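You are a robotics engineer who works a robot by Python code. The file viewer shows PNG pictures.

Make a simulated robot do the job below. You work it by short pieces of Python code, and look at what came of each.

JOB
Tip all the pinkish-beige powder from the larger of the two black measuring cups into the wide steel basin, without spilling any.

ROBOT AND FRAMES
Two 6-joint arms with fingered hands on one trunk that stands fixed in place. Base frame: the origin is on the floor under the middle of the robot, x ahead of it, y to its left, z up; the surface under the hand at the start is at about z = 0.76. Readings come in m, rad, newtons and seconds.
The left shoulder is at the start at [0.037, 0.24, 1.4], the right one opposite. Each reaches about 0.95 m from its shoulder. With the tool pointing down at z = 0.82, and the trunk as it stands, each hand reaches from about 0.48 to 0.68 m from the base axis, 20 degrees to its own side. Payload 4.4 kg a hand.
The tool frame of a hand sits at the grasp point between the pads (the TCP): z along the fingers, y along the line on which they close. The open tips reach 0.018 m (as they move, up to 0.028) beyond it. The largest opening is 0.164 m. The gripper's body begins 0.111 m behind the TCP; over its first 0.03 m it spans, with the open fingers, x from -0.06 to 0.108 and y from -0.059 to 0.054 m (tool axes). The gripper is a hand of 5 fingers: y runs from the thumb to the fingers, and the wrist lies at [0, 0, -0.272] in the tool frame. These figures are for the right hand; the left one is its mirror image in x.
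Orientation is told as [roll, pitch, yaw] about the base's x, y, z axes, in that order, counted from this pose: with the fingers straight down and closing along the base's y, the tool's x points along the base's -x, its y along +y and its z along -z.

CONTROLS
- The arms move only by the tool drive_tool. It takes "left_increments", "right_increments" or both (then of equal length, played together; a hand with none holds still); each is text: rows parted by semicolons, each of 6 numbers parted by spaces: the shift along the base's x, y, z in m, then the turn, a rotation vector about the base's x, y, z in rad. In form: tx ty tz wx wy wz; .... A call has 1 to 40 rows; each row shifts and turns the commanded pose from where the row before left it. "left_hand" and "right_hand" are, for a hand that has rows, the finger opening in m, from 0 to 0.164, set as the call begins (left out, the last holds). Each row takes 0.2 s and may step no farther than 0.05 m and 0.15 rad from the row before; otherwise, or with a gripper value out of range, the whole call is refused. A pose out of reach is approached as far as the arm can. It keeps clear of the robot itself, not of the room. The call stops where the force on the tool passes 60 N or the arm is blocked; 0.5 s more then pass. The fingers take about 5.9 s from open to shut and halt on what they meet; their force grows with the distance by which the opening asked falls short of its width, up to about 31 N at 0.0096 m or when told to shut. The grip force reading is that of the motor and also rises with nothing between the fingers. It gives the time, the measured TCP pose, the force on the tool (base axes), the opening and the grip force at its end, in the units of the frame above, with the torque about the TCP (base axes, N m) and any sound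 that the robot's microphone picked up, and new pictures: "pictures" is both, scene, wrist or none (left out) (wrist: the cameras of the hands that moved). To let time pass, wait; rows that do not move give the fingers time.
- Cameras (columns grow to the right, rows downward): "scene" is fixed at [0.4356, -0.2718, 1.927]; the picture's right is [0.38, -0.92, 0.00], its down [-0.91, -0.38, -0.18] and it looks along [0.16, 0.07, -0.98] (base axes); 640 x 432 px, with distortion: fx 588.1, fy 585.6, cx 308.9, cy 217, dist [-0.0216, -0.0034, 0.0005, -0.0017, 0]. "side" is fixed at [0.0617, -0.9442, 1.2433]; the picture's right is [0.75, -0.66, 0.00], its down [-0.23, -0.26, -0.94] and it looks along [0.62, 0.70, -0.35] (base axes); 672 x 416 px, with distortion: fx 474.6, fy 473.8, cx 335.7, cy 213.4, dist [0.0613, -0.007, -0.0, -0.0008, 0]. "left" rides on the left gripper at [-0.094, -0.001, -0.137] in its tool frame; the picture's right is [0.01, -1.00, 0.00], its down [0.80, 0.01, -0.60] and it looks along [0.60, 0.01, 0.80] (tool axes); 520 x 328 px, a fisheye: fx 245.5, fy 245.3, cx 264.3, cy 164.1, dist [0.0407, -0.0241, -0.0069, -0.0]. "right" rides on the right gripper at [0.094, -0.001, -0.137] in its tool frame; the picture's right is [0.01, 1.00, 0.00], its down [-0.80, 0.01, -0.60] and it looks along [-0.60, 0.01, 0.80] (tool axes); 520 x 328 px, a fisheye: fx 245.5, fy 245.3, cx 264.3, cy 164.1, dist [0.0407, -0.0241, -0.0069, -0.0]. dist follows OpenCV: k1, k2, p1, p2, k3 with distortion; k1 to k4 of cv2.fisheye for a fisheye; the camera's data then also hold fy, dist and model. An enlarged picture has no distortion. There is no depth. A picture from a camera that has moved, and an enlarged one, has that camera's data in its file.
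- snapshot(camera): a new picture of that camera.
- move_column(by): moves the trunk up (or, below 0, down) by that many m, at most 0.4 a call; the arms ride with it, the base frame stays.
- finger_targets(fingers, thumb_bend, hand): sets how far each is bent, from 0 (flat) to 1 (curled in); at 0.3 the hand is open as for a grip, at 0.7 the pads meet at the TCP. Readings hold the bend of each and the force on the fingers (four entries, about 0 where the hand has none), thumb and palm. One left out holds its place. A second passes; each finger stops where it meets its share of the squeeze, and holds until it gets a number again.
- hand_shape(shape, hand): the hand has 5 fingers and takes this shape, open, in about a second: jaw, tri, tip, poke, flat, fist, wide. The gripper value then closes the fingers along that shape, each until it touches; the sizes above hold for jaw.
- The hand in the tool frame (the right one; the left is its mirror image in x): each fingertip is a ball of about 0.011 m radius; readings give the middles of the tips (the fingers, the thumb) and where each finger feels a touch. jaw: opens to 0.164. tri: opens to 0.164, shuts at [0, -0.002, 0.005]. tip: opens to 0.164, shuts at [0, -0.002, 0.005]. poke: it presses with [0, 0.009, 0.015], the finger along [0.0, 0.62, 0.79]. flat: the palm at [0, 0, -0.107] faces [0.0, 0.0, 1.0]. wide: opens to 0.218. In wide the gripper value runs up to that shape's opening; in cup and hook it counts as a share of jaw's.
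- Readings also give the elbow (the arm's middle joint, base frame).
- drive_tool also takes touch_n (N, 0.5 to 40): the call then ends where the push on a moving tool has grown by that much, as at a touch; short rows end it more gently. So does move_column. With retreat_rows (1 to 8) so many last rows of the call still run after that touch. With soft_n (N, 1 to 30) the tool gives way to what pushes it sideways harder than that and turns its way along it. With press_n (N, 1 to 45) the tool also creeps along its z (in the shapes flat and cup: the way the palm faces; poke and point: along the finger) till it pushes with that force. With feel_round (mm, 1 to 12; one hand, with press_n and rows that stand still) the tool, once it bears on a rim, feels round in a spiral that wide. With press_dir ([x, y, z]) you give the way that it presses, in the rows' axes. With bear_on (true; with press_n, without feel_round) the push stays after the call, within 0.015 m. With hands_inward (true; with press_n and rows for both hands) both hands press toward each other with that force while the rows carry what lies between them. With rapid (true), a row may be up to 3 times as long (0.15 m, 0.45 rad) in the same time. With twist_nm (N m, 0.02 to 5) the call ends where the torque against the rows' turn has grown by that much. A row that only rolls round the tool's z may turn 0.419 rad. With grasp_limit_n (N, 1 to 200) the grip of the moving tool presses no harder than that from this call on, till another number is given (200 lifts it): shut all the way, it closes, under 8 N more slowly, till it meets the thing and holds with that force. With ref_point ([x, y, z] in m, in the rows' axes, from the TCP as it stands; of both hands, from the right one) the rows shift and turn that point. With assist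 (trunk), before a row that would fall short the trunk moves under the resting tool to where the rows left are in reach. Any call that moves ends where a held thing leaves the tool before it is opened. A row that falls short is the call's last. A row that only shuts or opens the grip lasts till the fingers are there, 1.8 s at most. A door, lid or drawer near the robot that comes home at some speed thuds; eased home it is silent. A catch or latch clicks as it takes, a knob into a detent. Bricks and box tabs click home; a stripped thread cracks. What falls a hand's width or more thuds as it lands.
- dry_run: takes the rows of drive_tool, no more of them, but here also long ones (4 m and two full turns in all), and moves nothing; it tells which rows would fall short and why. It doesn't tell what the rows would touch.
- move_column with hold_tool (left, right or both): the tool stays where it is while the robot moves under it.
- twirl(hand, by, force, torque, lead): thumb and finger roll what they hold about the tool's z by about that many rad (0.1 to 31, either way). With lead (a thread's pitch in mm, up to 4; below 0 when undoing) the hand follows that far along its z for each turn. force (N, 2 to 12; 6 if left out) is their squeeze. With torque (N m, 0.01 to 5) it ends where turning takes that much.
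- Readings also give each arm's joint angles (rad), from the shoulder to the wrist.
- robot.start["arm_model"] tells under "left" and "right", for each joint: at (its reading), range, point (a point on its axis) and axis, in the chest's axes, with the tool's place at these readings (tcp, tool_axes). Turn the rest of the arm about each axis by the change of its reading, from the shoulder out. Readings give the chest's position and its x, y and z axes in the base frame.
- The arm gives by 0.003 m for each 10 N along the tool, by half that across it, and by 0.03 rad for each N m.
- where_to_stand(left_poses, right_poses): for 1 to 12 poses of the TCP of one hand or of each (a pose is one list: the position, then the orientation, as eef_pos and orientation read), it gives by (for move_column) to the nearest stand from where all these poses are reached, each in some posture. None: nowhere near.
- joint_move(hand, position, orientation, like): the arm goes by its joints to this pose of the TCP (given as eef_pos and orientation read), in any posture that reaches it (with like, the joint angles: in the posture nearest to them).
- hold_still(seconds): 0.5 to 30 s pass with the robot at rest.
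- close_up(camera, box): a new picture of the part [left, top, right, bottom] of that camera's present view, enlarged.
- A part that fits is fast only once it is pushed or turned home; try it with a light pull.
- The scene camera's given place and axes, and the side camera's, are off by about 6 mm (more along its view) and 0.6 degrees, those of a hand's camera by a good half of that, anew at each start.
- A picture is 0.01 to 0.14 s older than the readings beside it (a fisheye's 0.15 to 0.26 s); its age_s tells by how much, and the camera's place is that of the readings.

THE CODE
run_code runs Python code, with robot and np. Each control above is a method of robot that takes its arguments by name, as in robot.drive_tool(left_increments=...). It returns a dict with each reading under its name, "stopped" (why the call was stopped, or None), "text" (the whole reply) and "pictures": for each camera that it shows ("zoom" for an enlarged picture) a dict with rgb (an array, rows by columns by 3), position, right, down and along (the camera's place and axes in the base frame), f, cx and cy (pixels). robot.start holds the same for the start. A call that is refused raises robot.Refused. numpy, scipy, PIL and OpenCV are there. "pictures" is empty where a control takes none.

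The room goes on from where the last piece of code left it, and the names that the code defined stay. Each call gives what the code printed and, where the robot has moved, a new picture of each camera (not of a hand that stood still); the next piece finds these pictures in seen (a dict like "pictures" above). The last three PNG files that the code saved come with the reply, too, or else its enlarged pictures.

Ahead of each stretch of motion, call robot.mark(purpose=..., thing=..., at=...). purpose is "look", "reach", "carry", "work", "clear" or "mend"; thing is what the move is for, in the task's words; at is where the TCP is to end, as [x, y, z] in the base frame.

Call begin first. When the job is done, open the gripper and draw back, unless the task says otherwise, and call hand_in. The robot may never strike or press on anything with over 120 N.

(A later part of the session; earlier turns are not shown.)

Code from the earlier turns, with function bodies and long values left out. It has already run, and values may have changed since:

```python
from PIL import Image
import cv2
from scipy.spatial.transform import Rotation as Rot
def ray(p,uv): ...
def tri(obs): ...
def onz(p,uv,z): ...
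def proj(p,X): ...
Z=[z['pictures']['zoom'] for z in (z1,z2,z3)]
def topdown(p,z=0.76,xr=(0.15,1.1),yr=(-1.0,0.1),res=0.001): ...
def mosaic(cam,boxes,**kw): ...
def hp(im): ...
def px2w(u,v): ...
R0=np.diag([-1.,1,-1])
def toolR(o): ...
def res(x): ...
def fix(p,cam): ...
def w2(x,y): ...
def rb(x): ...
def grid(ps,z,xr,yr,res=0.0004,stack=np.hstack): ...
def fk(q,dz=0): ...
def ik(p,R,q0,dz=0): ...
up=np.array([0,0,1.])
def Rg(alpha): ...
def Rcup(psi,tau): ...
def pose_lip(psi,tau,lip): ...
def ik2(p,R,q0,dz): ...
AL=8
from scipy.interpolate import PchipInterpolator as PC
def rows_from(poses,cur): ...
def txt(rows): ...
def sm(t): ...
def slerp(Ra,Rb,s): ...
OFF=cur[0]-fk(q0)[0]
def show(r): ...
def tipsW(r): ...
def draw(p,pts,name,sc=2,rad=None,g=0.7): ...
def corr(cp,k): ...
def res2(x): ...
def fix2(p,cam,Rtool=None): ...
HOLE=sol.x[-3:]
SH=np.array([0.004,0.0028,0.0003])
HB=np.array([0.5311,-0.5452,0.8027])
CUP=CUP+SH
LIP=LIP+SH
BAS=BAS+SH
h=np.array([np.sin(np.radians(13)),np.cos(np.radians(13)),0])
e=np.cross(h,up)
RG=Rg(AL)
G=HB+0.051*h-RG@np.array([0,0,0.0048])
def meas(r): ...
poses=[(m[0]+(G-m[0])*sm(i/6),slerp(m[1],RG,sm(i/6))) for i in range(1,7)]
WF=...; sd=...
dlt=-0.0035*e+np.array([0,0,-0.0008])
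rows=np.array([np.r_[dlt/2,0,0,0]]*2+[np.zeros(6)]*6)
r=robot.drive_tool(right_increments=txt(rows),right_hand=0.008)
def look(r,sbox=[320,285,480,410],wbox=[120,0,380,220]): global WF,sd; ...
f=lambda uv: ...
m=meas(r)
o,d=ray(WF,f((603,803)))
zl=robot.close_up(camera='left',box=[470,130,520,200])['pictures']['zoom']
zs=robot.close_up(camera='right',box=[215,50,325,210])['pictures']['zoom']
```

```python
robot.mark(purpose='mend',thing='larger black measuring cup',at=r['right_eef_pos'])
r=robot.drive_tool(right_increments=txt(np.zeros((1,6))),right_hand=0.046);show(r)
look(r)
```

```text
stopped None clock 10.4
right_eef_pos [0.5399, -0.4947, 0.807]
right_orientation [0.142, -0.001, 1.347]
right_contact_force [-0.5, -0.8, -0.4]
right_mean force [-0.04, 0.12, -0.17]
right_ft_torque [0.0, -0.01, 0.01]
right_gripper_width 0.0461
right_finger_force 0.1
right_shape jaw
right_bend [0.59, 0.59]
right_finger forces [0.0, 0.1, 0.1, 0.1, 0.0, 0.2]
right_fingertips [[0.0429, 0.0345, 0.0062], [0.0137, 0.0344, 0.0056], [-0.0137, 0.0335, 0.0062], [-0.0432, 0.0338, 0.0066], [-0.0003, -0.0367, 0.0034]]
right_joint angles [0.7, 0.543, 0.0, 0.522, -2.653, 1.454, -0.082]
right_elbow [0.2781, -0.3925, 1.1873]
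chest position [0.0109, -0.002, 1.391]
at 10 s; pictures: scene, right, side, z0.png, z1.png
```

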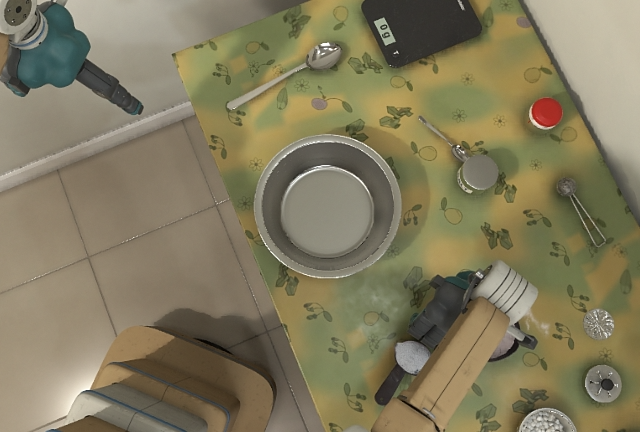

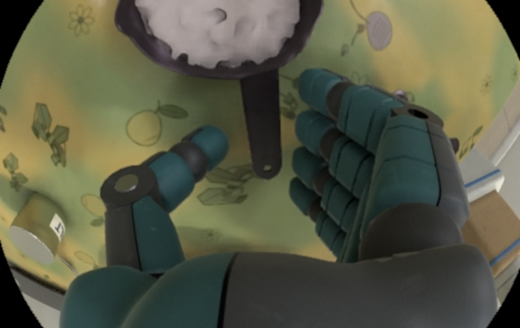

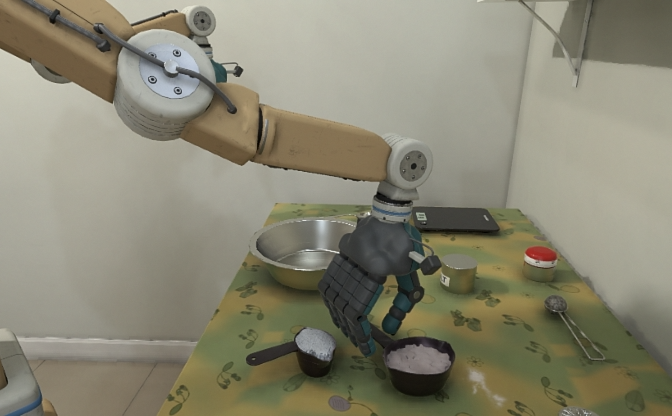

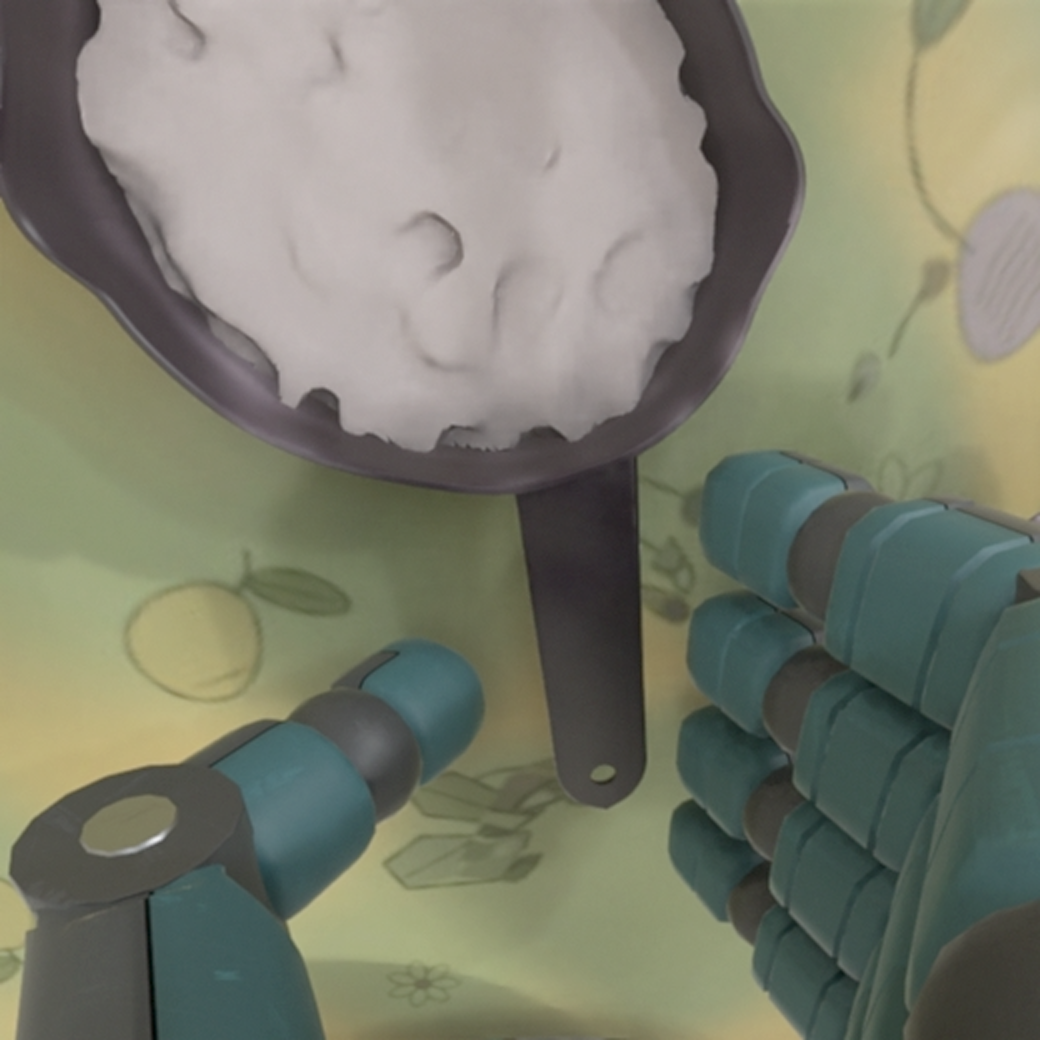

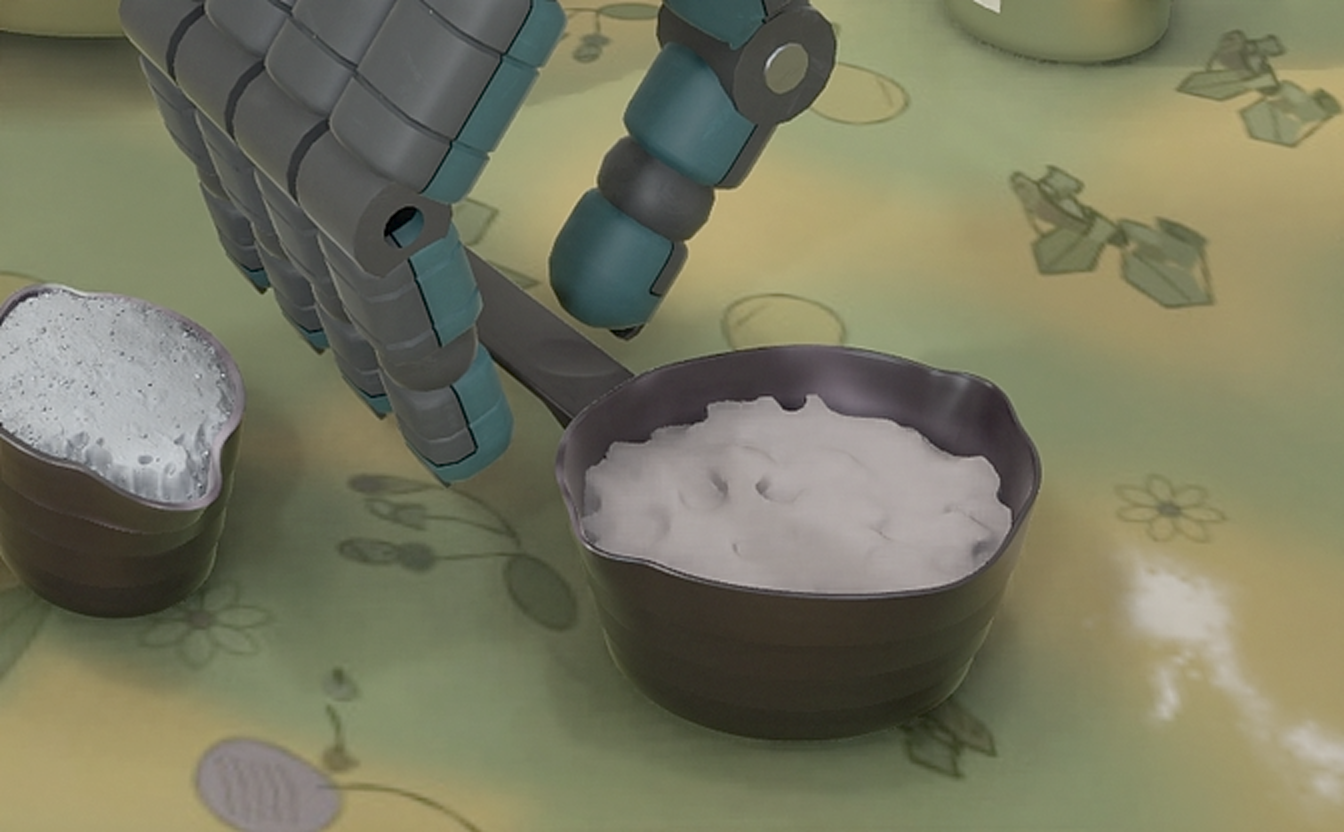

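```python
from scipy.interpolate import splprep,splev
Z0=fix2(Z[0],'scene')
rimpx=[(261,261),(270,230),(283,204),(310,176),(345,151),(385,136),(420,136),(450,138),(472,139),(484,153),(497,178),(513,208),(518,245),(513,290),(500,325),(470,352),(430,372),(385,380),(345,378),(318,379),(302,374),(290,357),(274,329),(262,300)]
RIM0=np.array([onz(Z0,uv,0.8075) for uv in rimpx])
hole1=onz(WF,f((602,773)),0.806);root1=(onz(WF,f((517,493)),0.806)+onz(WF,f((637,456)),0.806))/2
root0=np.array([0.5311,-0.5452,0.806])
ang=np.arctan2(*(hole1-root1)[1::-1])-np.arctan2(*(HOLE-root0)[1::-1]);print(hole1,root1,np.degrees(ang))
Rz=lambda a:Rot.from_rotvec([0,0,a]).as_matrix()
RIM=(RIM0-root0)@Rz(ang).T+root1
draw(sd,list(RIM),'z0.png')
tck,_=splprep(np.vstack([RIM,RIM[:1]])[:,:2].T,s=0,per=1);RR=np.array(splev(np.linspace(0,1,400),tck)).T
el=cv2.fitEllipse((RR*1000).astype('f4'));print(el)
C=np.r_[np.array(el[0])/1000,0.8075]
h1=(hole1-root1)/np.linalg.norm(hole1-root1);e1=np.cross(h1,up)
HP=np.array([root1+s*h1+sg*0.0112*e1 for s,sg in((0,1),(0.08,1),(0.08,-1),(-0.004,-1))])
ims=[]
for yaw in (140,148,156):
    Rt_=Rz(np.radians(yaw))@R0
    L=(np.c_[RR,np.full(len(RR),0.8075)]-C)@Rt_;LH=(HP-C)@Rt_
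    im=np.full((600,420,3),255,'u1');w=lambda p:(int(210+p[0]*2500),int(220-p[1]*2500))
    cv2.polylines(im,[np.array([w(p) for p in L])],1,(0,0,0));cv2.polylines(im,[np.array([w(p*0.91) for p in L])],1,(150,150,150));cv2.polylines(im,[np.array([w(p) for p in LH])],0,(0,0,0))
    for x in(-.043,-.014,.014,.043): cv2.circle(im,w((x,0.05)),27,(255,0,0))
    cv2.circle(im,w((0,-0.053)),35,(255,0,0));cv2.putText(im,str(yaw),(10,20),0,0.6,(0,0,0));cv2.line(im,w((-.08,0)),w((.08,0)),(0,200,0))
    ims.append(im);print(yaw,L.min(0).round(4),L.max(0).round(4))
Image.fromarray(np.hstack(ims)).save('z1.png')
```

```text
[ 0.5402894  -0.47641683  0.806     ] [ 0.53077352 -0.54454838  0.806     ] 4.994589601053118
((542.7147216796875, -590.4635009765625), (88.20960235595703, 109.32661437988281), 62.907371520996094)
140 [-0.0536 -0.0446  0.    ] [0.0522 0.0443 0.    ]
148 [-0.0546 -0.0436  0.    ] [0.0538 0.0447 0.    ]
156 [-0.0563 -0.0434  0.    ] [0.0559 0.0457 0.    ]
at 10 s; pictures: z0.png, z1.png
```

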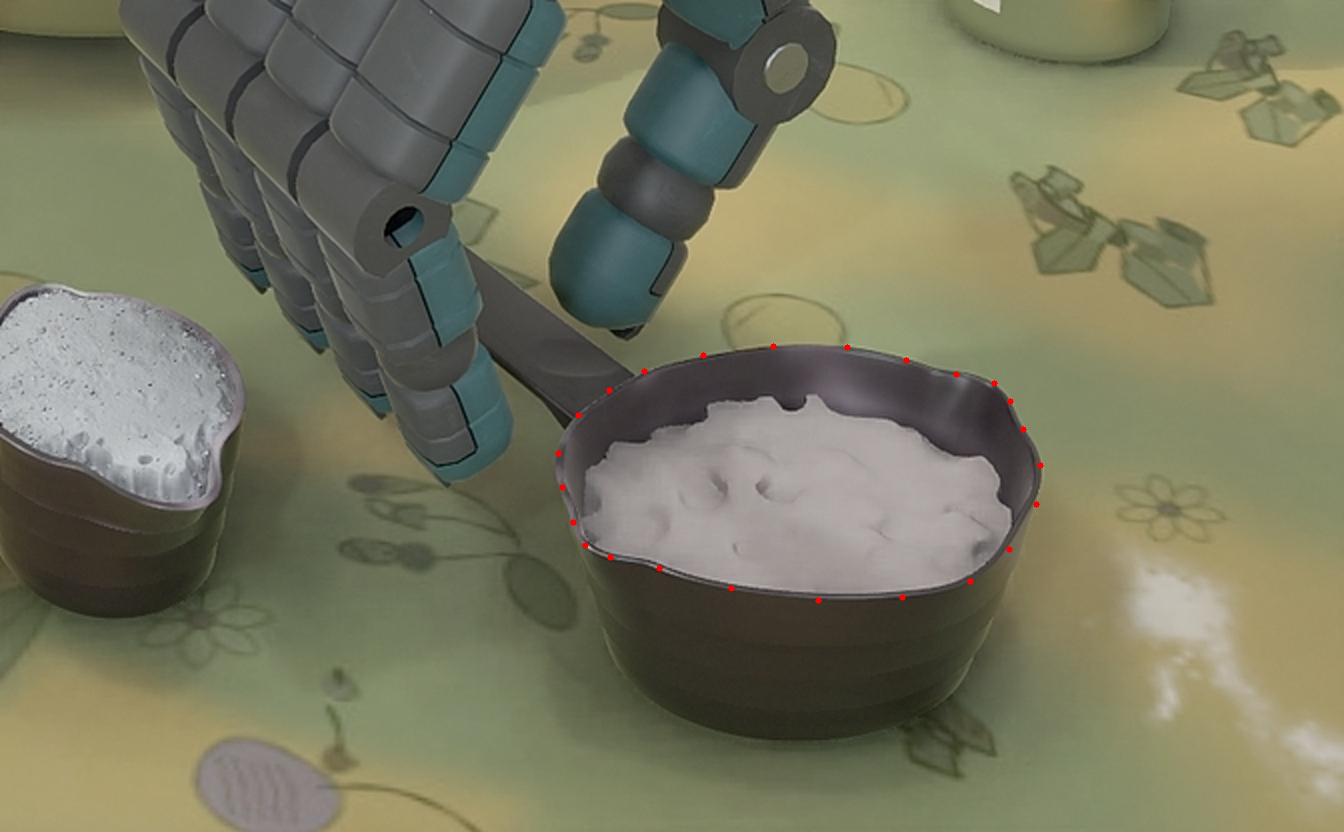

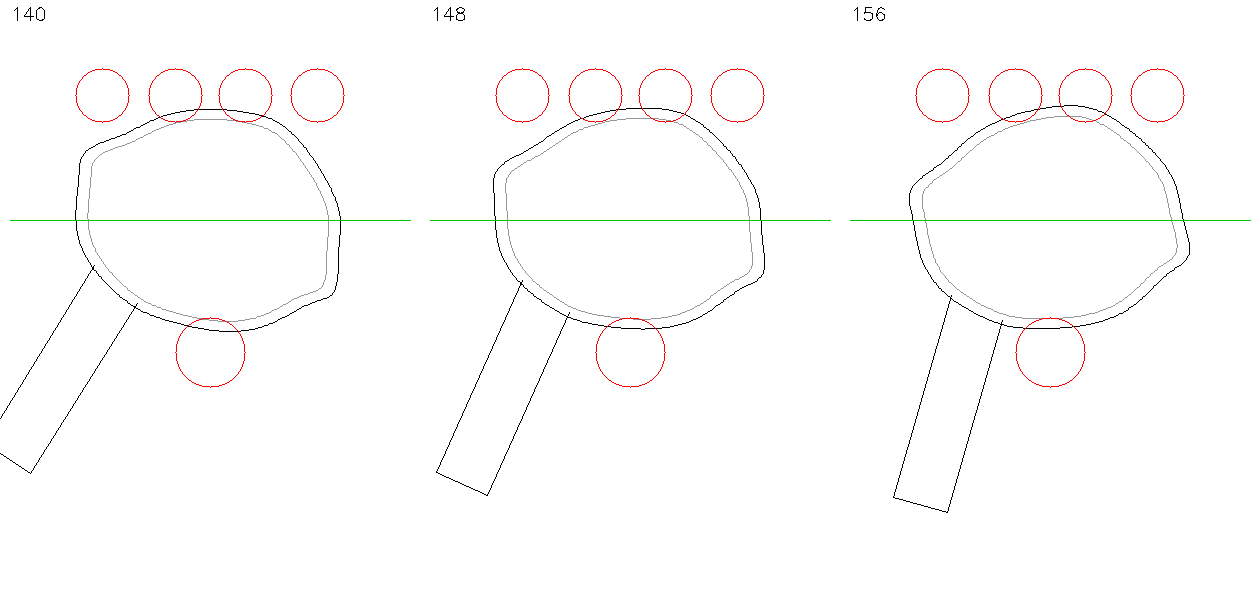

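```python
YAW=144;AL=8
Rflat=Rz(np.radians(YAW))@R0
d0=np.array([np.cos(np.radians(-14)),np.sin(np.radians(-14)),0]);ax0=np.cross(up,d0)
RG=Rot.from_rotvec(-np.cross(up,Rflat[:,0])*np.radians(AL)).as_matrix()@Rflat
G=np.r_[C[:2],0.787]+Rflat@[0.003,0.0003,0]-RG@[0,0,0.005]
LIP=RIM[8].copy();print(G,LIP,(LIP-G)@RG,-RG[:,2])
def Rcup(psi,tau): return Rz(np.radians(psi))@Rot.from_rotvec(ax0*np.radians(tau)).as_matrix()
def box(x,y,z,n=7): return np.array(np.meshgrid(np.linspace(*x,n),np.linspace(*y,n),np.linspace(*z,n))).reshape(3,-1).T
def cyl(rad,z,n=24): return np.array([[rad*np.cos(a),rad*np.sin(a),zz] for a in np.linspace(0,6.28,n) for zz in np.linspace(*z,6)])
HAND=np.vstack([box((-.064,.064),(-.059,.059),(-.107,-.173)),box((.07,.112),(-.02,.02),(-.118,-.158)),cyl(.042,(-.173,-.23)),cyl(.062,(-.23,-.32)),box((-.056,.056),(.04,.09),(0,-.107)),box((-.018,.018),(-.04,-.095),(0,-.107))])
bot=C+(RIM-C)*0.8;bot[:,2]=0.76
CUPP=np.vstack([RIM,bot,HP])
prof=np.array([[0,.765],[.09,.765],[.125,.832],[.14,.832]]);prof=np.vstack([np.linspace(prof[i],prof[i+1],30) for i in range(3)])
def clear(p,R):
    P=p+np.vstack([HAND,(CUPP-G)@RG])@R.T
    rr=np.hypot(*(P[:,:2]-BAS[:2]).T);D=np.hypot(rr[:,None]-prof[:,0],P[:,2:3]-prof[:,1]).min(1)
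    ins=(rr<0.14)&(P[:,2]<np.interp(rr,prof[:,0],prof[:,1]))
    return min(np.where(ins,-D,D).min(),(P[:,2]-0.76).min())
for psi in(-105,-120):
  dd=Rz(np.radians(psi))@d0
  for off in (-0.02,0,0.02):
    out=[]
    for tau in range(20,151,10):
        for z in np.arange(0.80,1.1,0.004):
            if clear(*pose_lip(psi,tau,np.r_[BAS[:2],z]+off*dd))>0.018:break
        out.append(round(z,3))
    print(psi,off,[float(o) for o in out])
for PSI in (-100,-112,-124):
    dd=Rz(np.radians(PSI))@d0;b=lambda off,z:list(np.r_[BAS[:2],z]+off*dd)
    KEY=np.array([[0,0,0,*LIP],[1,0,0,LIP[0],LIP[1],0.86],[2,PSI*0.3,0,0.59,-0.56,0.90],[3,PSI*0.7,2,0.59,-0.43,0.91],[4,PSI,10,*b(0.07,0.90)],[5,PSI,35,*b(0.015,0.87)],[6,PSI,60,*b(0,0.86)],[7,PSI,90,*b(0,0.895)],[8,PSI,110,*b(0,0.92)],[9,PSI,130,*b(0,0.95)],[10,PSI,145,*b(0,1.0)]])
    F=PC(KEY[:,0],KEY[:,1:]);q=r['right_joint angles'];print(PSI)
    for t in [0,1,2,2.5,3,3.5,4,4.5,5,6,7,8,9,10]:
        k=F(t);p,R=pose_lip(k[0],k[1],k[2:]);q,er=ik2(p-OFF,R,q,0)
        print('  ',t,k[1].round(),p.round(3),q.round(2),round(er,3),fk(q)[2][5].round(2),round(clear(p,R),3))
```

```text
[ 0.54440247 -0.59206054  0.79195134] [ 0.59919015 -0.59975101  0.8075    ] [ 0.05053311 -0.02598167 -0.0085995 ] [-0.1125934   0.0818039   0.99026807]
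-105 -0.02 [0.868, 0.852, 0.836, 0.828, 0.824, 0.84, 0.864, 0.888, 0.912, 0.936, 0.948, 0.952, 1.012, 1.08]
-105 0 [0.856, 0.836, 0.832, 0.824, 0.828, 0.848, 0.872, 0.892, 0.912, 0.94, 0.96, 0.968, 0.996, 1.056]
-105 0.02 [0.84, 0.832, 0.828, 0.82, 0.828, 0.848, 0.872, 0.892, 0.912, 0.936, 0.96, 0.98, 0.996, 1.032]
-120 -0.02 [0.868, 0.852, 0.836, 0.828, 0.824, 0.84, 0.864, 0.888, 0.912, 0.936, 0.948, 0.952, 1.012, 1.08]
-120 0 [0.856, 0.836, 0.832, 0.824, 0.828, 0.848, 0.872, 0.892, 0.912, 0.94, 0.96, 0.968, 0.996, 1.056]
-120 0.02 [0.84, 0.832, 0.828, 0.82, 0.828, 0.848, 0.872, 0.892, 0.912, 0.936, 0.96, 0.98, 0.996, 1.032]
-100
   0 0.0 [ 0.544 -0.592  0.792] [ 0.53  0.65  0.    0.65 -2.57  1.19 -1.31] 0.0 [ 0.51 -0.57  1.07] 0.0
   1 0.0 [ 0.544 -0.592  0.844] [ 0.46  0.71  0.    0.89 -2.53  1.35 -1.23] 0.0 [ 0.51 -0.57  1.12] 0.053
   2 0.0 [ 0.546 -0.526  0.884] [ 0.44  0.63  0.    1.17 -2.66  1.6  -0.53] 0.0 [ 0.52 -0.49  1.16] 0.093
   2.5 1.0 [ 0.561 -0.458  0.892] [ 0.51  0.51  0.    1.2  -2.79  1.72 -0.12] 0.0 [ 0.55 -0.42  1.17] 0.076
   3 2.0 [ 0.578 -0.375  0.896] [ 0.6   0.37  0.    1.16 -2.86  1.79  0.29] 0.004 [ 0.58 -0.35  1.17] 0.033
   3.5 5.0 [ 0.612 -0.287  0.896] [ 0.73  0.26  0.    0.97 -2.86  1.76  0.68] 0.01 [ 0.62 -0.29  1.17] 0.029
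   4 10.0 [ 0.643 -0.219  0.894] [ 0.84  0.18  0.    0.81 -2.86  1.64  0.91] 0.0 [ 0.64 -0.23  1.17] 0.061
   4.5 21.0 [ 0.657 -0.187  0.89 ] [ 0.81  0.19  0.    0.83 -2.69  1.54  0.88] 0.0 [ 0.64 -0.25  1.16] 0.061
   5 35.0 [ 0.665 -0.171  0.889] [ 0.73  0.25  0.    0.87 -2.42  1.42  0.8 ] 0.0 [ 0.62 -0.29  1.13] 0.055
   6 60.0 [ 0.665 -0.169  0.9  ] [ 0.63  0.34  0.    0.77 -1.87  1.26  0.47] 0.0 [ 0.58 -0.37  1.07] 0.052
   7 90.0 [ 0.655 -0.193  0.95 ] [ 0.77  0.4   0.    0.18 -1.21  1.46 -0.16] 0.004 [ 0.55 -0.44  0.99] 0.024
   8 110.0 [ 0.647 -0.211  0.977] [ 0.69  0.39  0.    0.18 -0.92  1.61 -0.25] 0.035 [ 0.51 -0.44  0.95] 0.002
   9 130.0 [ 0.639 -0.228  1.002] [ 0.64  0.35  0.    0.18 -0.66  1.76 -0.27] 0.068 [ 0.48 -0.43  0.92] 0.004
   10 145.0 [ 0.634 -0.24   1.044] [ 0.64  0.31  0.    0.18 -0.45  1.87 -0.24] 0.078 [ 0.48 -0.4   0.91] 0.006
-112
   0 0.0 [ 0.544 -0.592  0.792] [ 0.53  0.65  0.    0.65 -2.57  1.19 -1.31] 0.0 [ 0.51 -0.57  1.07] 0.0
   1 0.0 [ 0.544 -0.592  0.844] [ 0.46  0.71  0.    0.89 -2.53  1.35 -1.23] 0.0 [ 0.51 -0.57  1.12] 0.053
   2 0.0 [ 0.549 -0.523  0.884] [ 0.46  0.62  0.    1.16 -2.68  1.6  -0.47] 0.0 [ 0.53 -0.49  1.16] 0.093
   2.5 1.0 [ 0.566 -0.456  0.892] [ 0.54  0.5   0.    1.16 -2.8   1.72 -0.02] 0.0 [ 0.56 -0.42  1.17] 0.078
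   3 2.0 [ 0.587 -0.374  0.896] [ 0.64  0.37  0.    1.09 -2.86  1.78  0.42] 0.003 [ 0.59 -0.35  1.17] 0.033
   3.5 5.0 [ 0.616 -0.285  0.896] [ 0.75  0.26  0.    0.94 -2.86  1.74  0.86] 0.007 [ 0.63 -0.29  1.17] 0.029
   4 10.0 [ 0.642 -0.216  0.894] [ 0.82  0.17  0.    0.85 -2.86  1.65  1.12] 0.0 [ 0.64 -0.23  1.17] 0.061
   4.5 21.0 [ 0.659 -0.188  0.89 ] [ 0.76  0.18  0.    0.91 -2.72  1.53  1.11] 0.0 [ 0.63 -0.24  1.16] 0.06
   5 35.0 [ 0.672 -0.174  0.889] [ 0.67  0.23  0.    0.99 -2.49  1.37  1.03] 0.0 [ 0.6  -0.28  1.13] 0.055
   6 60.0 [ 0.673 -0.173  0.9  ] [ 0.5   0.32  0.    1.02 -1.96  1.12  0.73] 0.0 [ 0.55 -0.35  1.07] 0.052
   7 90.0 [ 0.658 -0.193  0.95 ] [ 0.43  0.38  0.    0.82 -1.19  1.13  0.13] 0.0 [ 0.5  -0.42  0.99] 0.024
   8 110.0 [ 0.647 -0.209  0.977] [ 0.65  0.36  0.    0.18 -0.8   1.52 -0.34] 0.004 [ 0.49 -0.43  0.93] 0.002
   9 130.0 [ 0.636 -0.225  1.002] [ 0.61  0.32  0.    0.18 -0.56  1.69 -0.41] 0.04 [ 0.47 -0.41  0.9 ] 0.004
   10 145.0 [ 0.628 -0.235  1.044] [ 0.62  0.28  0.    0.18 -0.38  1.82 -0.4 ] 0.052 [ 0.47 -0.38  0.89] 0.006
-124
   0 0.0 [ 0.544 -0.592  0.792] [ 0.53  0.65  0.    0.65 -2.57  1.19 -1.31] 0.0 [ 0.51 -0.57  1.07] 0.0
   1 0.0 [ 0.544 -0.592  0.844] [ 0.46  0.71  0.    0.89 -2.53  1.35 -1.23] 0.0 [ 0.51 -0.57  1.12] 0.053
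   2 0.0 [ 0.551 -0.521  0.884] [ 0.47  0.61  0.    1.14 -2.69  1.61 -0.41] 0.0 [ 0.53 -0.48  1.16] 0.093
   2.5 1.0 [ 0.571 -0.454  0.892] [ 0.57  0.49  0.    1.11 -2.81  1.72  0.07] 0.0 [ 0.57 -0.42  1.17] 0.078
   3 2.0 [ 0.595 -0.374  0.896] [ 0.68  0.37  0.    1.01 -2.86  1.76  0.56] 0.002 [ 0.61 -0.35  1.17] 0.034
   3.5 5.0 [ 0.621 -0.283  0.896] [ 0.78  0.25  0.    0.89 -2.86  1.73  1.05] 0.004 [ 0.63 -0.28  1.17] 0.029
   4 10.0 [ 0.64  -0.214  0.894] [ 0.8   0.17  0.    0.89 -2.86  1.65  1.34] 0.001 [ 0.63 -0.23  1.17] 0.061
   4.5 21.0 [ 0.661 -0.19   0.89 ] [ 0.73  0.17  0.    0.98 -2.76  1.52  1.33] 0.0 [ 0.62 -0.24  1.16] 0.06
   5 35.0 [ 0.679 -0.179  0.889] [ 0.62  0.21  0.    1.08 -2.58  1.33  1.26] 0.0 [ 0.59 -0.27  1.13] 0.055
   6 60.0 [ 0.681 -0.177  0.9  ] [ 0.4   0.28  0.    1.19 -2.13  0.99  0.98] 0.0 [ 0.52 -0.33  1.07] 0.052
   7 90.0 [ 0.662 -0.194  0.95 ] [ 0.27  0.33  0.    1.1  -1.25  0.85  0.25] 0.0 [ 0.46 -0.38  0.99] 0.024
   8 110.0 [ 0.647 -0.208  0.977] [ 0.34  0.31  0.    0.78 -0.72  1.12 -0.25] 0.0 [ 0.45 -0.39  0.92] 0.002
   9 130.0 [ 0.633 -0.221  1.002] [ 0.58  0.27  0.    0.18 -0.44  1.62 -0.56] 0.015 [ 0.45 -0.38  0.87] 0.004
   10 145.0 [ 0.623 -0.229  1.044] [ 0.6   0.23  0.    0.18 -0.29  1.78 -0.57] 0.031 [ 0.46 -0.36  0.88] 0.006
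at 10 s; pictures: none, as the robot has not moved
```

```python
AL=12
RG=Rot.from_rotvec(-np.cross(up,Rflat[:,0])*np.radians(AL)).as_matrix()@Rflat
G=np.r_[C[:2],0.787]+Rflat@[0.003,0.0003,0]-RG@[0,0,0.005]
PSI=-132
dd=Rz(np.radians(PSI))@d0;b=lambda off,z:list(np.r_[BAS[:2],z]+off*dd)
KEY=np.array([[0,0,0,*LIP],[1,0,0,LIP[0],LIP[1],0.86],[2,PSI*0.3,0,0.585,-0.57,0.90],[3,PSI*0.75,7,0.575,-0.43,0.912],[4,PSI,17,*b(0.07,0.90)],[5,PSI,35,*b(0.02,0.865)],[6,PSI,60,*b(0,0.845)],[7,PSI,90,*b(0,0.886)],[8,PSI,110,*b(0,0.93)],[9,PSI,130,*b(0,0.968)],[10,PSI,145,*b(0,1.005)]])
F=PC(KEY[:,0],KEY[:,1:]);q=r['right_joint angles'];pl=[]
for t in [0,1,1.5,2,2.25,2.5,2.75,3,3.5,4,4.5,5,6,7,8,9,10]:
    k=F(t);p,R=pose_lip(k[0],k[1],k[2:]);q,er=ik2(p-OFF,R,q,0);pl.append((p,R))
    print('  ',t,k[1].round(),p.round(3),q.round(2),round(er,3),fk(q)[2][5].round(2),round(clear(p,R),3))
m=meas(r)
PRE=G+[0,0,0.055]
way=[(m[0]+[0,0,0.045],m[1]),(PRE,RG)]
print(robot.dry_run(right_increments=txt(rows_from(way+pl,m)))['text'])
```

```text
0 0.0 [ 0.544 -0.592  0.792] [ 0.44  0.64  0.    0.81 -2.59  1.17 -1.24] 0.0 [ 0.49 -0.56  1.06] 0.0
   1 0.0 [ 0.544 -0.592  0.844] [ 0.39  0.7   0.    1.01 -2.55  1.31 -1.17] 0.0 [ 0.49 -0.56  1.11] 0.053
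   1.5 0.0 [ 0.542 -0.57   0.868] [ 0.38  0.69  0.    1.15 -2.63  1.44 -0.85] 0.0 [ 0.5  -0.52  1.14] 0.076
   2 0.0 [ 0.548 -0.529  0.884] [ 0.44  0.6   0.    1.19 -2.77  1.61 -0.35] 0.0 [ 0.53 -0.47  1.15] 0.093
   2.25 1.0 [ 0.555 -0.499  0.89 ] [ 0.51  0.54  0.    1.15 -2.83  1.68 -0.09] 0.0 [ 0.55 -0.44  1.16] 0.096
   2.5 2.0 [ 0.567 -0.459  0.895] [ 0.59  0.48  0.    1.08 -2.85  1.75  0.2 ] 0.0 [ 0.58 -0.41  1.17] 0.085
   2.75 5.0 [ 0.58  -0.415  0.9  ] [ 0.66  0.43  0.    1.01 -2.84  1.78  0.5 ] 0.0 [ 0.6  -0.39  1.17] 0.05
   3 7.0 [ 0.592 -0.375  0.903] [ 0.7   0.39  0.    0.97 -2.81  1.79  0.76] 0.0 [ 0.61 -0.36  1.18] 0.044
   3.5 11.0 [ 0.618 -0.281  0.904] [ 0.75  0.28  0.    0.96 -2.79  1.75  1.22] 0.0 [ 0.62 -0.29  1.18] 0.033
   4 17.0 [ 0.64  -0.212  0.901] [ 0.75  0.18  0.    0.99 -2.81  1.66  1.47] 0.0 [ 0.62 -0.24  1.18] 0.063
   4.5 25.0 [ 0.661 -0.194  0.893] [ 0.71  0.18  0.    1.01 -2.75  1.52  1.46] 0.0 [ 0.61 -0.25  1.16] 0.061
   5 35.0 [ 0.679 -0.185  0.884] [ 0.63  0.19  0.    1.06 -2.65  1.35  1.41] 0.0 [ 0.59 -0.26  1.14] 0.051
   6 60.0 [ 0.685 -0.181  0.885] [ 0.4   0.24  0.    1.21 -2.29  0.96  1.16] 0.0 [ 0.52 -0.31  1.07] 0.045
   7 90.0 [ 0.664 -0.196  0.941] [ 0.21  0.29  0.    1.23 -1.43  0.7   0.43] 0.0 [ 0.45 -0.36  1.  ] 0.023
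   8 110.0 [ 0.647 -0.207  0.987] [ 0.2   0.29  0.    1.09 -0.8   0.86 -0.15] 0.0 [ 0.43 -0.37  0.95] 0.021
   9 130.0 [ 0.631 -0.218  1.02 ] [ 0.34  0.25  0.    0.71 -0.43  1.28 -0.52] 0.0 [ 0.44 -0.37  0.89] 0.02
   10 145.0 [ 0.621 -0.225  1.05 ] [ 0.59  0.22  0.    0.18 -0.28  1.73 -0.67] 0.007 [ 0.46 -0.35  0.87] 0.024
right hand would fall short: row 19 (row 19: the arm is stretched; short by 0.008 m and 0.07 rad; the last pose is in reach with the trunk moved by -0.1 m; with assist the robot looks for a place from which the rows are in reach)
right fingertips at the last pose, as now bent (base frame): [[0.608, -0.172, 1.034], [0.599, -0.191, 1.054], [0.59, -0.209, 1.074], [0.581, -0.228, 1.094], [0.648, -0.244, 1.046]]
at 10 s; pictures: scene, side
```

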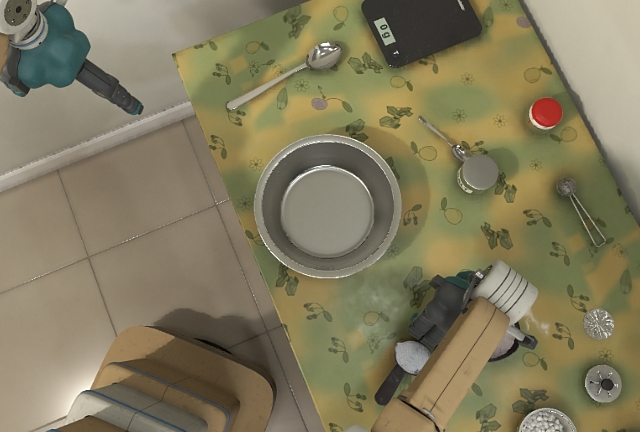

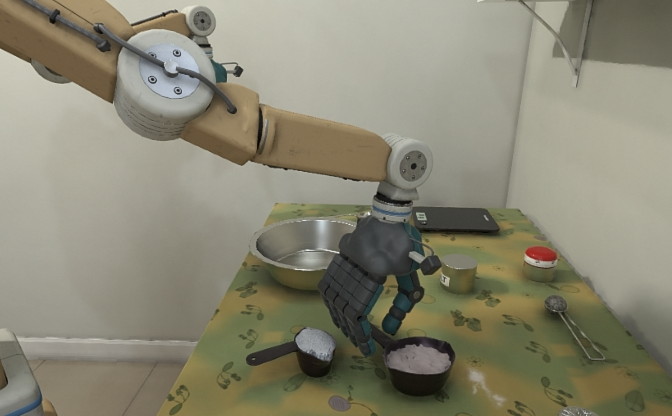

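```python
m=meas(r);m0=(m[0]+[0.001,0,0],m[1])
N=19;poses=[]
zf=PC([0,1,2,3,5,9,12,14,16,18,19],[m0[0][2],0.813,0.826,0.840,0.853,0.857,0.852,0.838,0.815,0.796,G[2]])
for i in range(1,N+1):
    s=sm(np.clip((i-2)/12,0,1));p=m0[0]+(G-m0[0])*s;p[2]=zf(i)
    sr=0.5*s+0.5*np.clip((i-2)/12,0,1)
    poses.append((p,slerp(m0[1],RG,sr)))
rows=rows_from(poses,m0);print(np.linalg.norm(rows[:,3:],axis=1).max())
d=robot.dry_run(right_increments=txt(rows))['text'];print(d)
if d.startswith('every row'):
    robot.mark(purpose='mend',thing='larger black measuring cup',at=G.tolist())
    r=robot.drive_tool(right_increments=txt(rows),right_hand=0.116);show(r)
    print('err in tool',(meas(r)[0]-G)@Rflat)
    look(r,sbox=[330,270,510,416],wbox=[130,40,390,270])
```

```text
0.12480660923399187
every row is in reach
right fingertips at the last pose, as now bent (base frame): [[0.555, -0.643, 0.798], [0.532, -0.626, 0.792], [0.51, -0.61, 0.786], [0.487, -0.594, 0.78], [0.562, -0.561, 0.792]]
stopped None clock 15.2
right_eef_pos [0.5416, -0.5924, 0.7948]
right_orientation [-0.002, 0.213, 2.512]
right_contact_force [0.4, 0.6, -0.4]
right_ft_torque [0.0, -0.03, 0.02]
right_gripper_width 0.1162
right_finger_force 0.0
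right_shape jaw
right_bend [0.42, 0.42]
right_finger forces [0.0, 0.0, 0.0, 0.0, 0.0, 0.0]
right_fingertips [[0.043, 0.0691, 0.0066], [0.0136, 0.0687, 0.0069], [-0.0141, 0.0697, 0.0068], [-0.0425, 0.0695, 0.0066], [0.0004, -0.0722, 0.0031]]
right_joint angles [0.412, 0.651, 0.0, 0.859, -2.585, 1.178, -1.222]
right_elbow [0.1912, -0.442, 1.1535]
chest position [0.01, -0.0021, 1.3915]
err in tool [-0.00172402  0.00192188 -0.00290926]
at 15 s; pictures: scene, right, side, z0.png, z1.png
```

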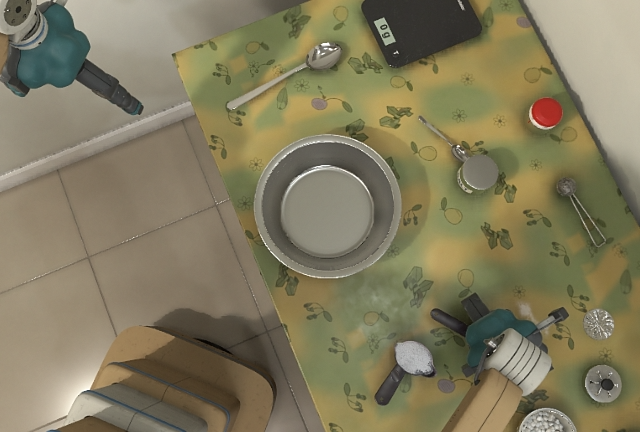

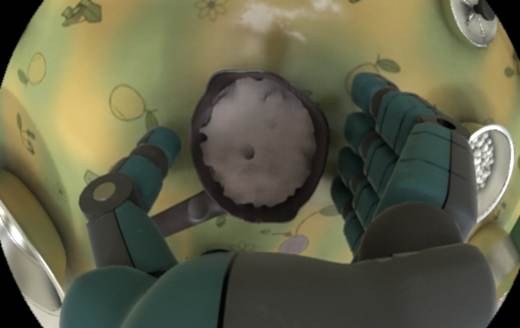

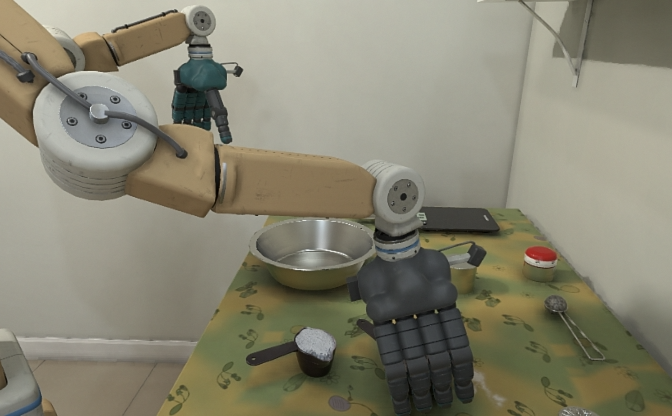

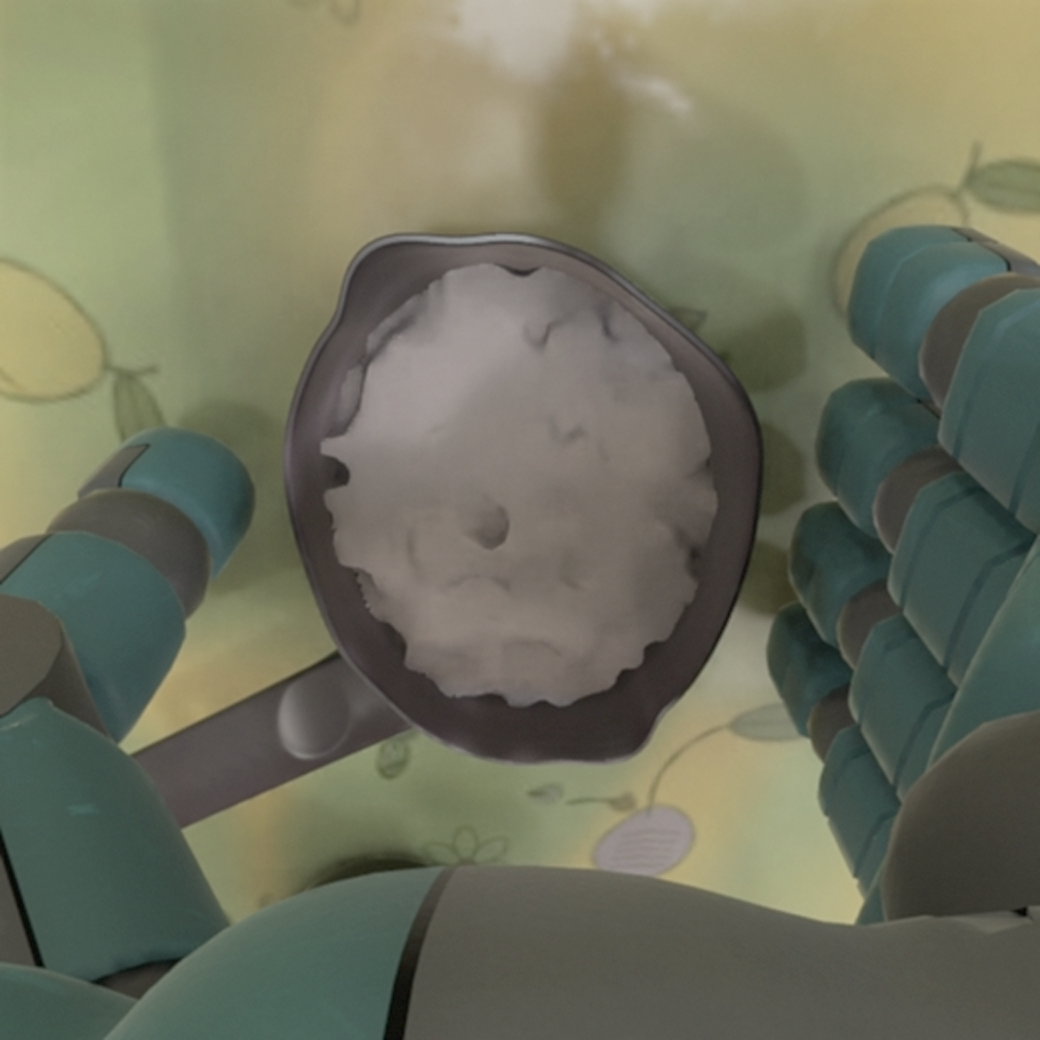

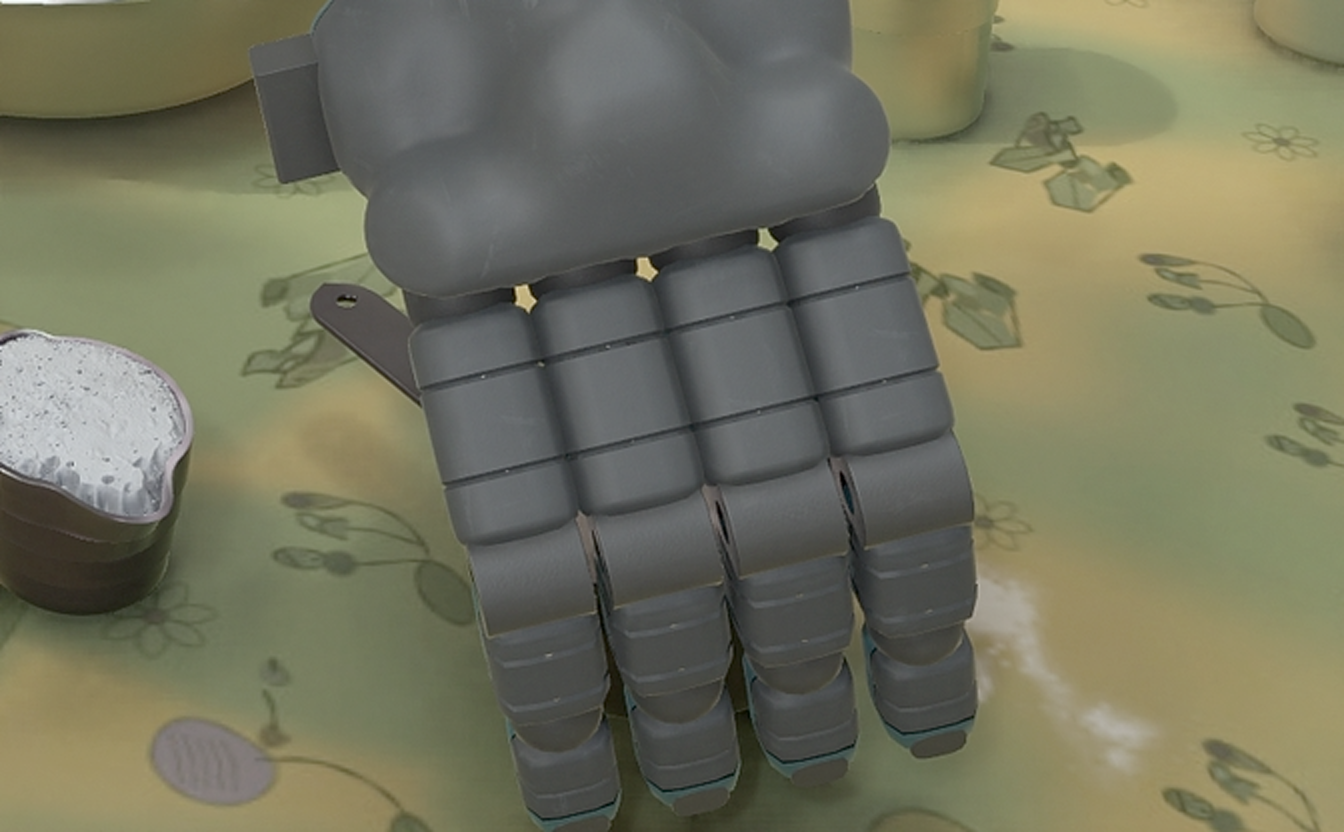

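```python
dlt=(G-meas(r)[0])*np.array([0.6,0.6,0.8])
rows=np.array([np.r_[dlt/2,0,0,0]]*2+[np.zeros(6)]*8)
robot.mark(purpose='reach',thing='larger black measuring cup',at=G.tolist())
r=robot.drive_tool(right_increments=txt(rows),right_hand=0.05,grasp_limit_n=12);show(r)
look(r,sbox=[330,270,510,416],wbox=[130,40,390,270]);WG=WF;rG=r
draw(WF,list(RIM),'z0.png')
```

```text
stopped None clock 17.4
right_eef_pos [0.5419, -0.5906, 0.7927]
right_orientation [-0.002, 0.213, 2.514]
right_contact_force [0.3, -1.1, -0.8]
right_mean force [-0.13, -0.23, 0.08]
right_ft_torque [-0.01, 0.0, 0.0]
right_gripper_width 0.0721
right_finger_force 12.2
right_shape jaw
right_bend [0.53, 0.51]
right_finger forces [0.0, 9.5, 2.0, 0.0, 11.8, 0.0]
right_fingertips [[0.0424, 0.0466, 0.0065], [0.0143, 0.0461, 0.0067], [-0.0141, 0.0458, 0.0077], [-0.0431, 0.0456, 0.0071], [-0.0004, -0.0513, 0.0035]]
right_touch [None, [0.0141, 0.0384, 0.0029], [-0.0112, 0.0366, 0.0053], None, [0.0019, -0.0404, 0.0012]]
right_joint angles [0.415, 0.648, 0.0, 0.848, -2.587, 1.173, -1.225]
right_elbow [0.19, -0.4438, 1.1494]
chest position [0.0103, -0.0023, 1.3915]
at 18 s; pictures: scene, right, side, z1.png, z0.png
```

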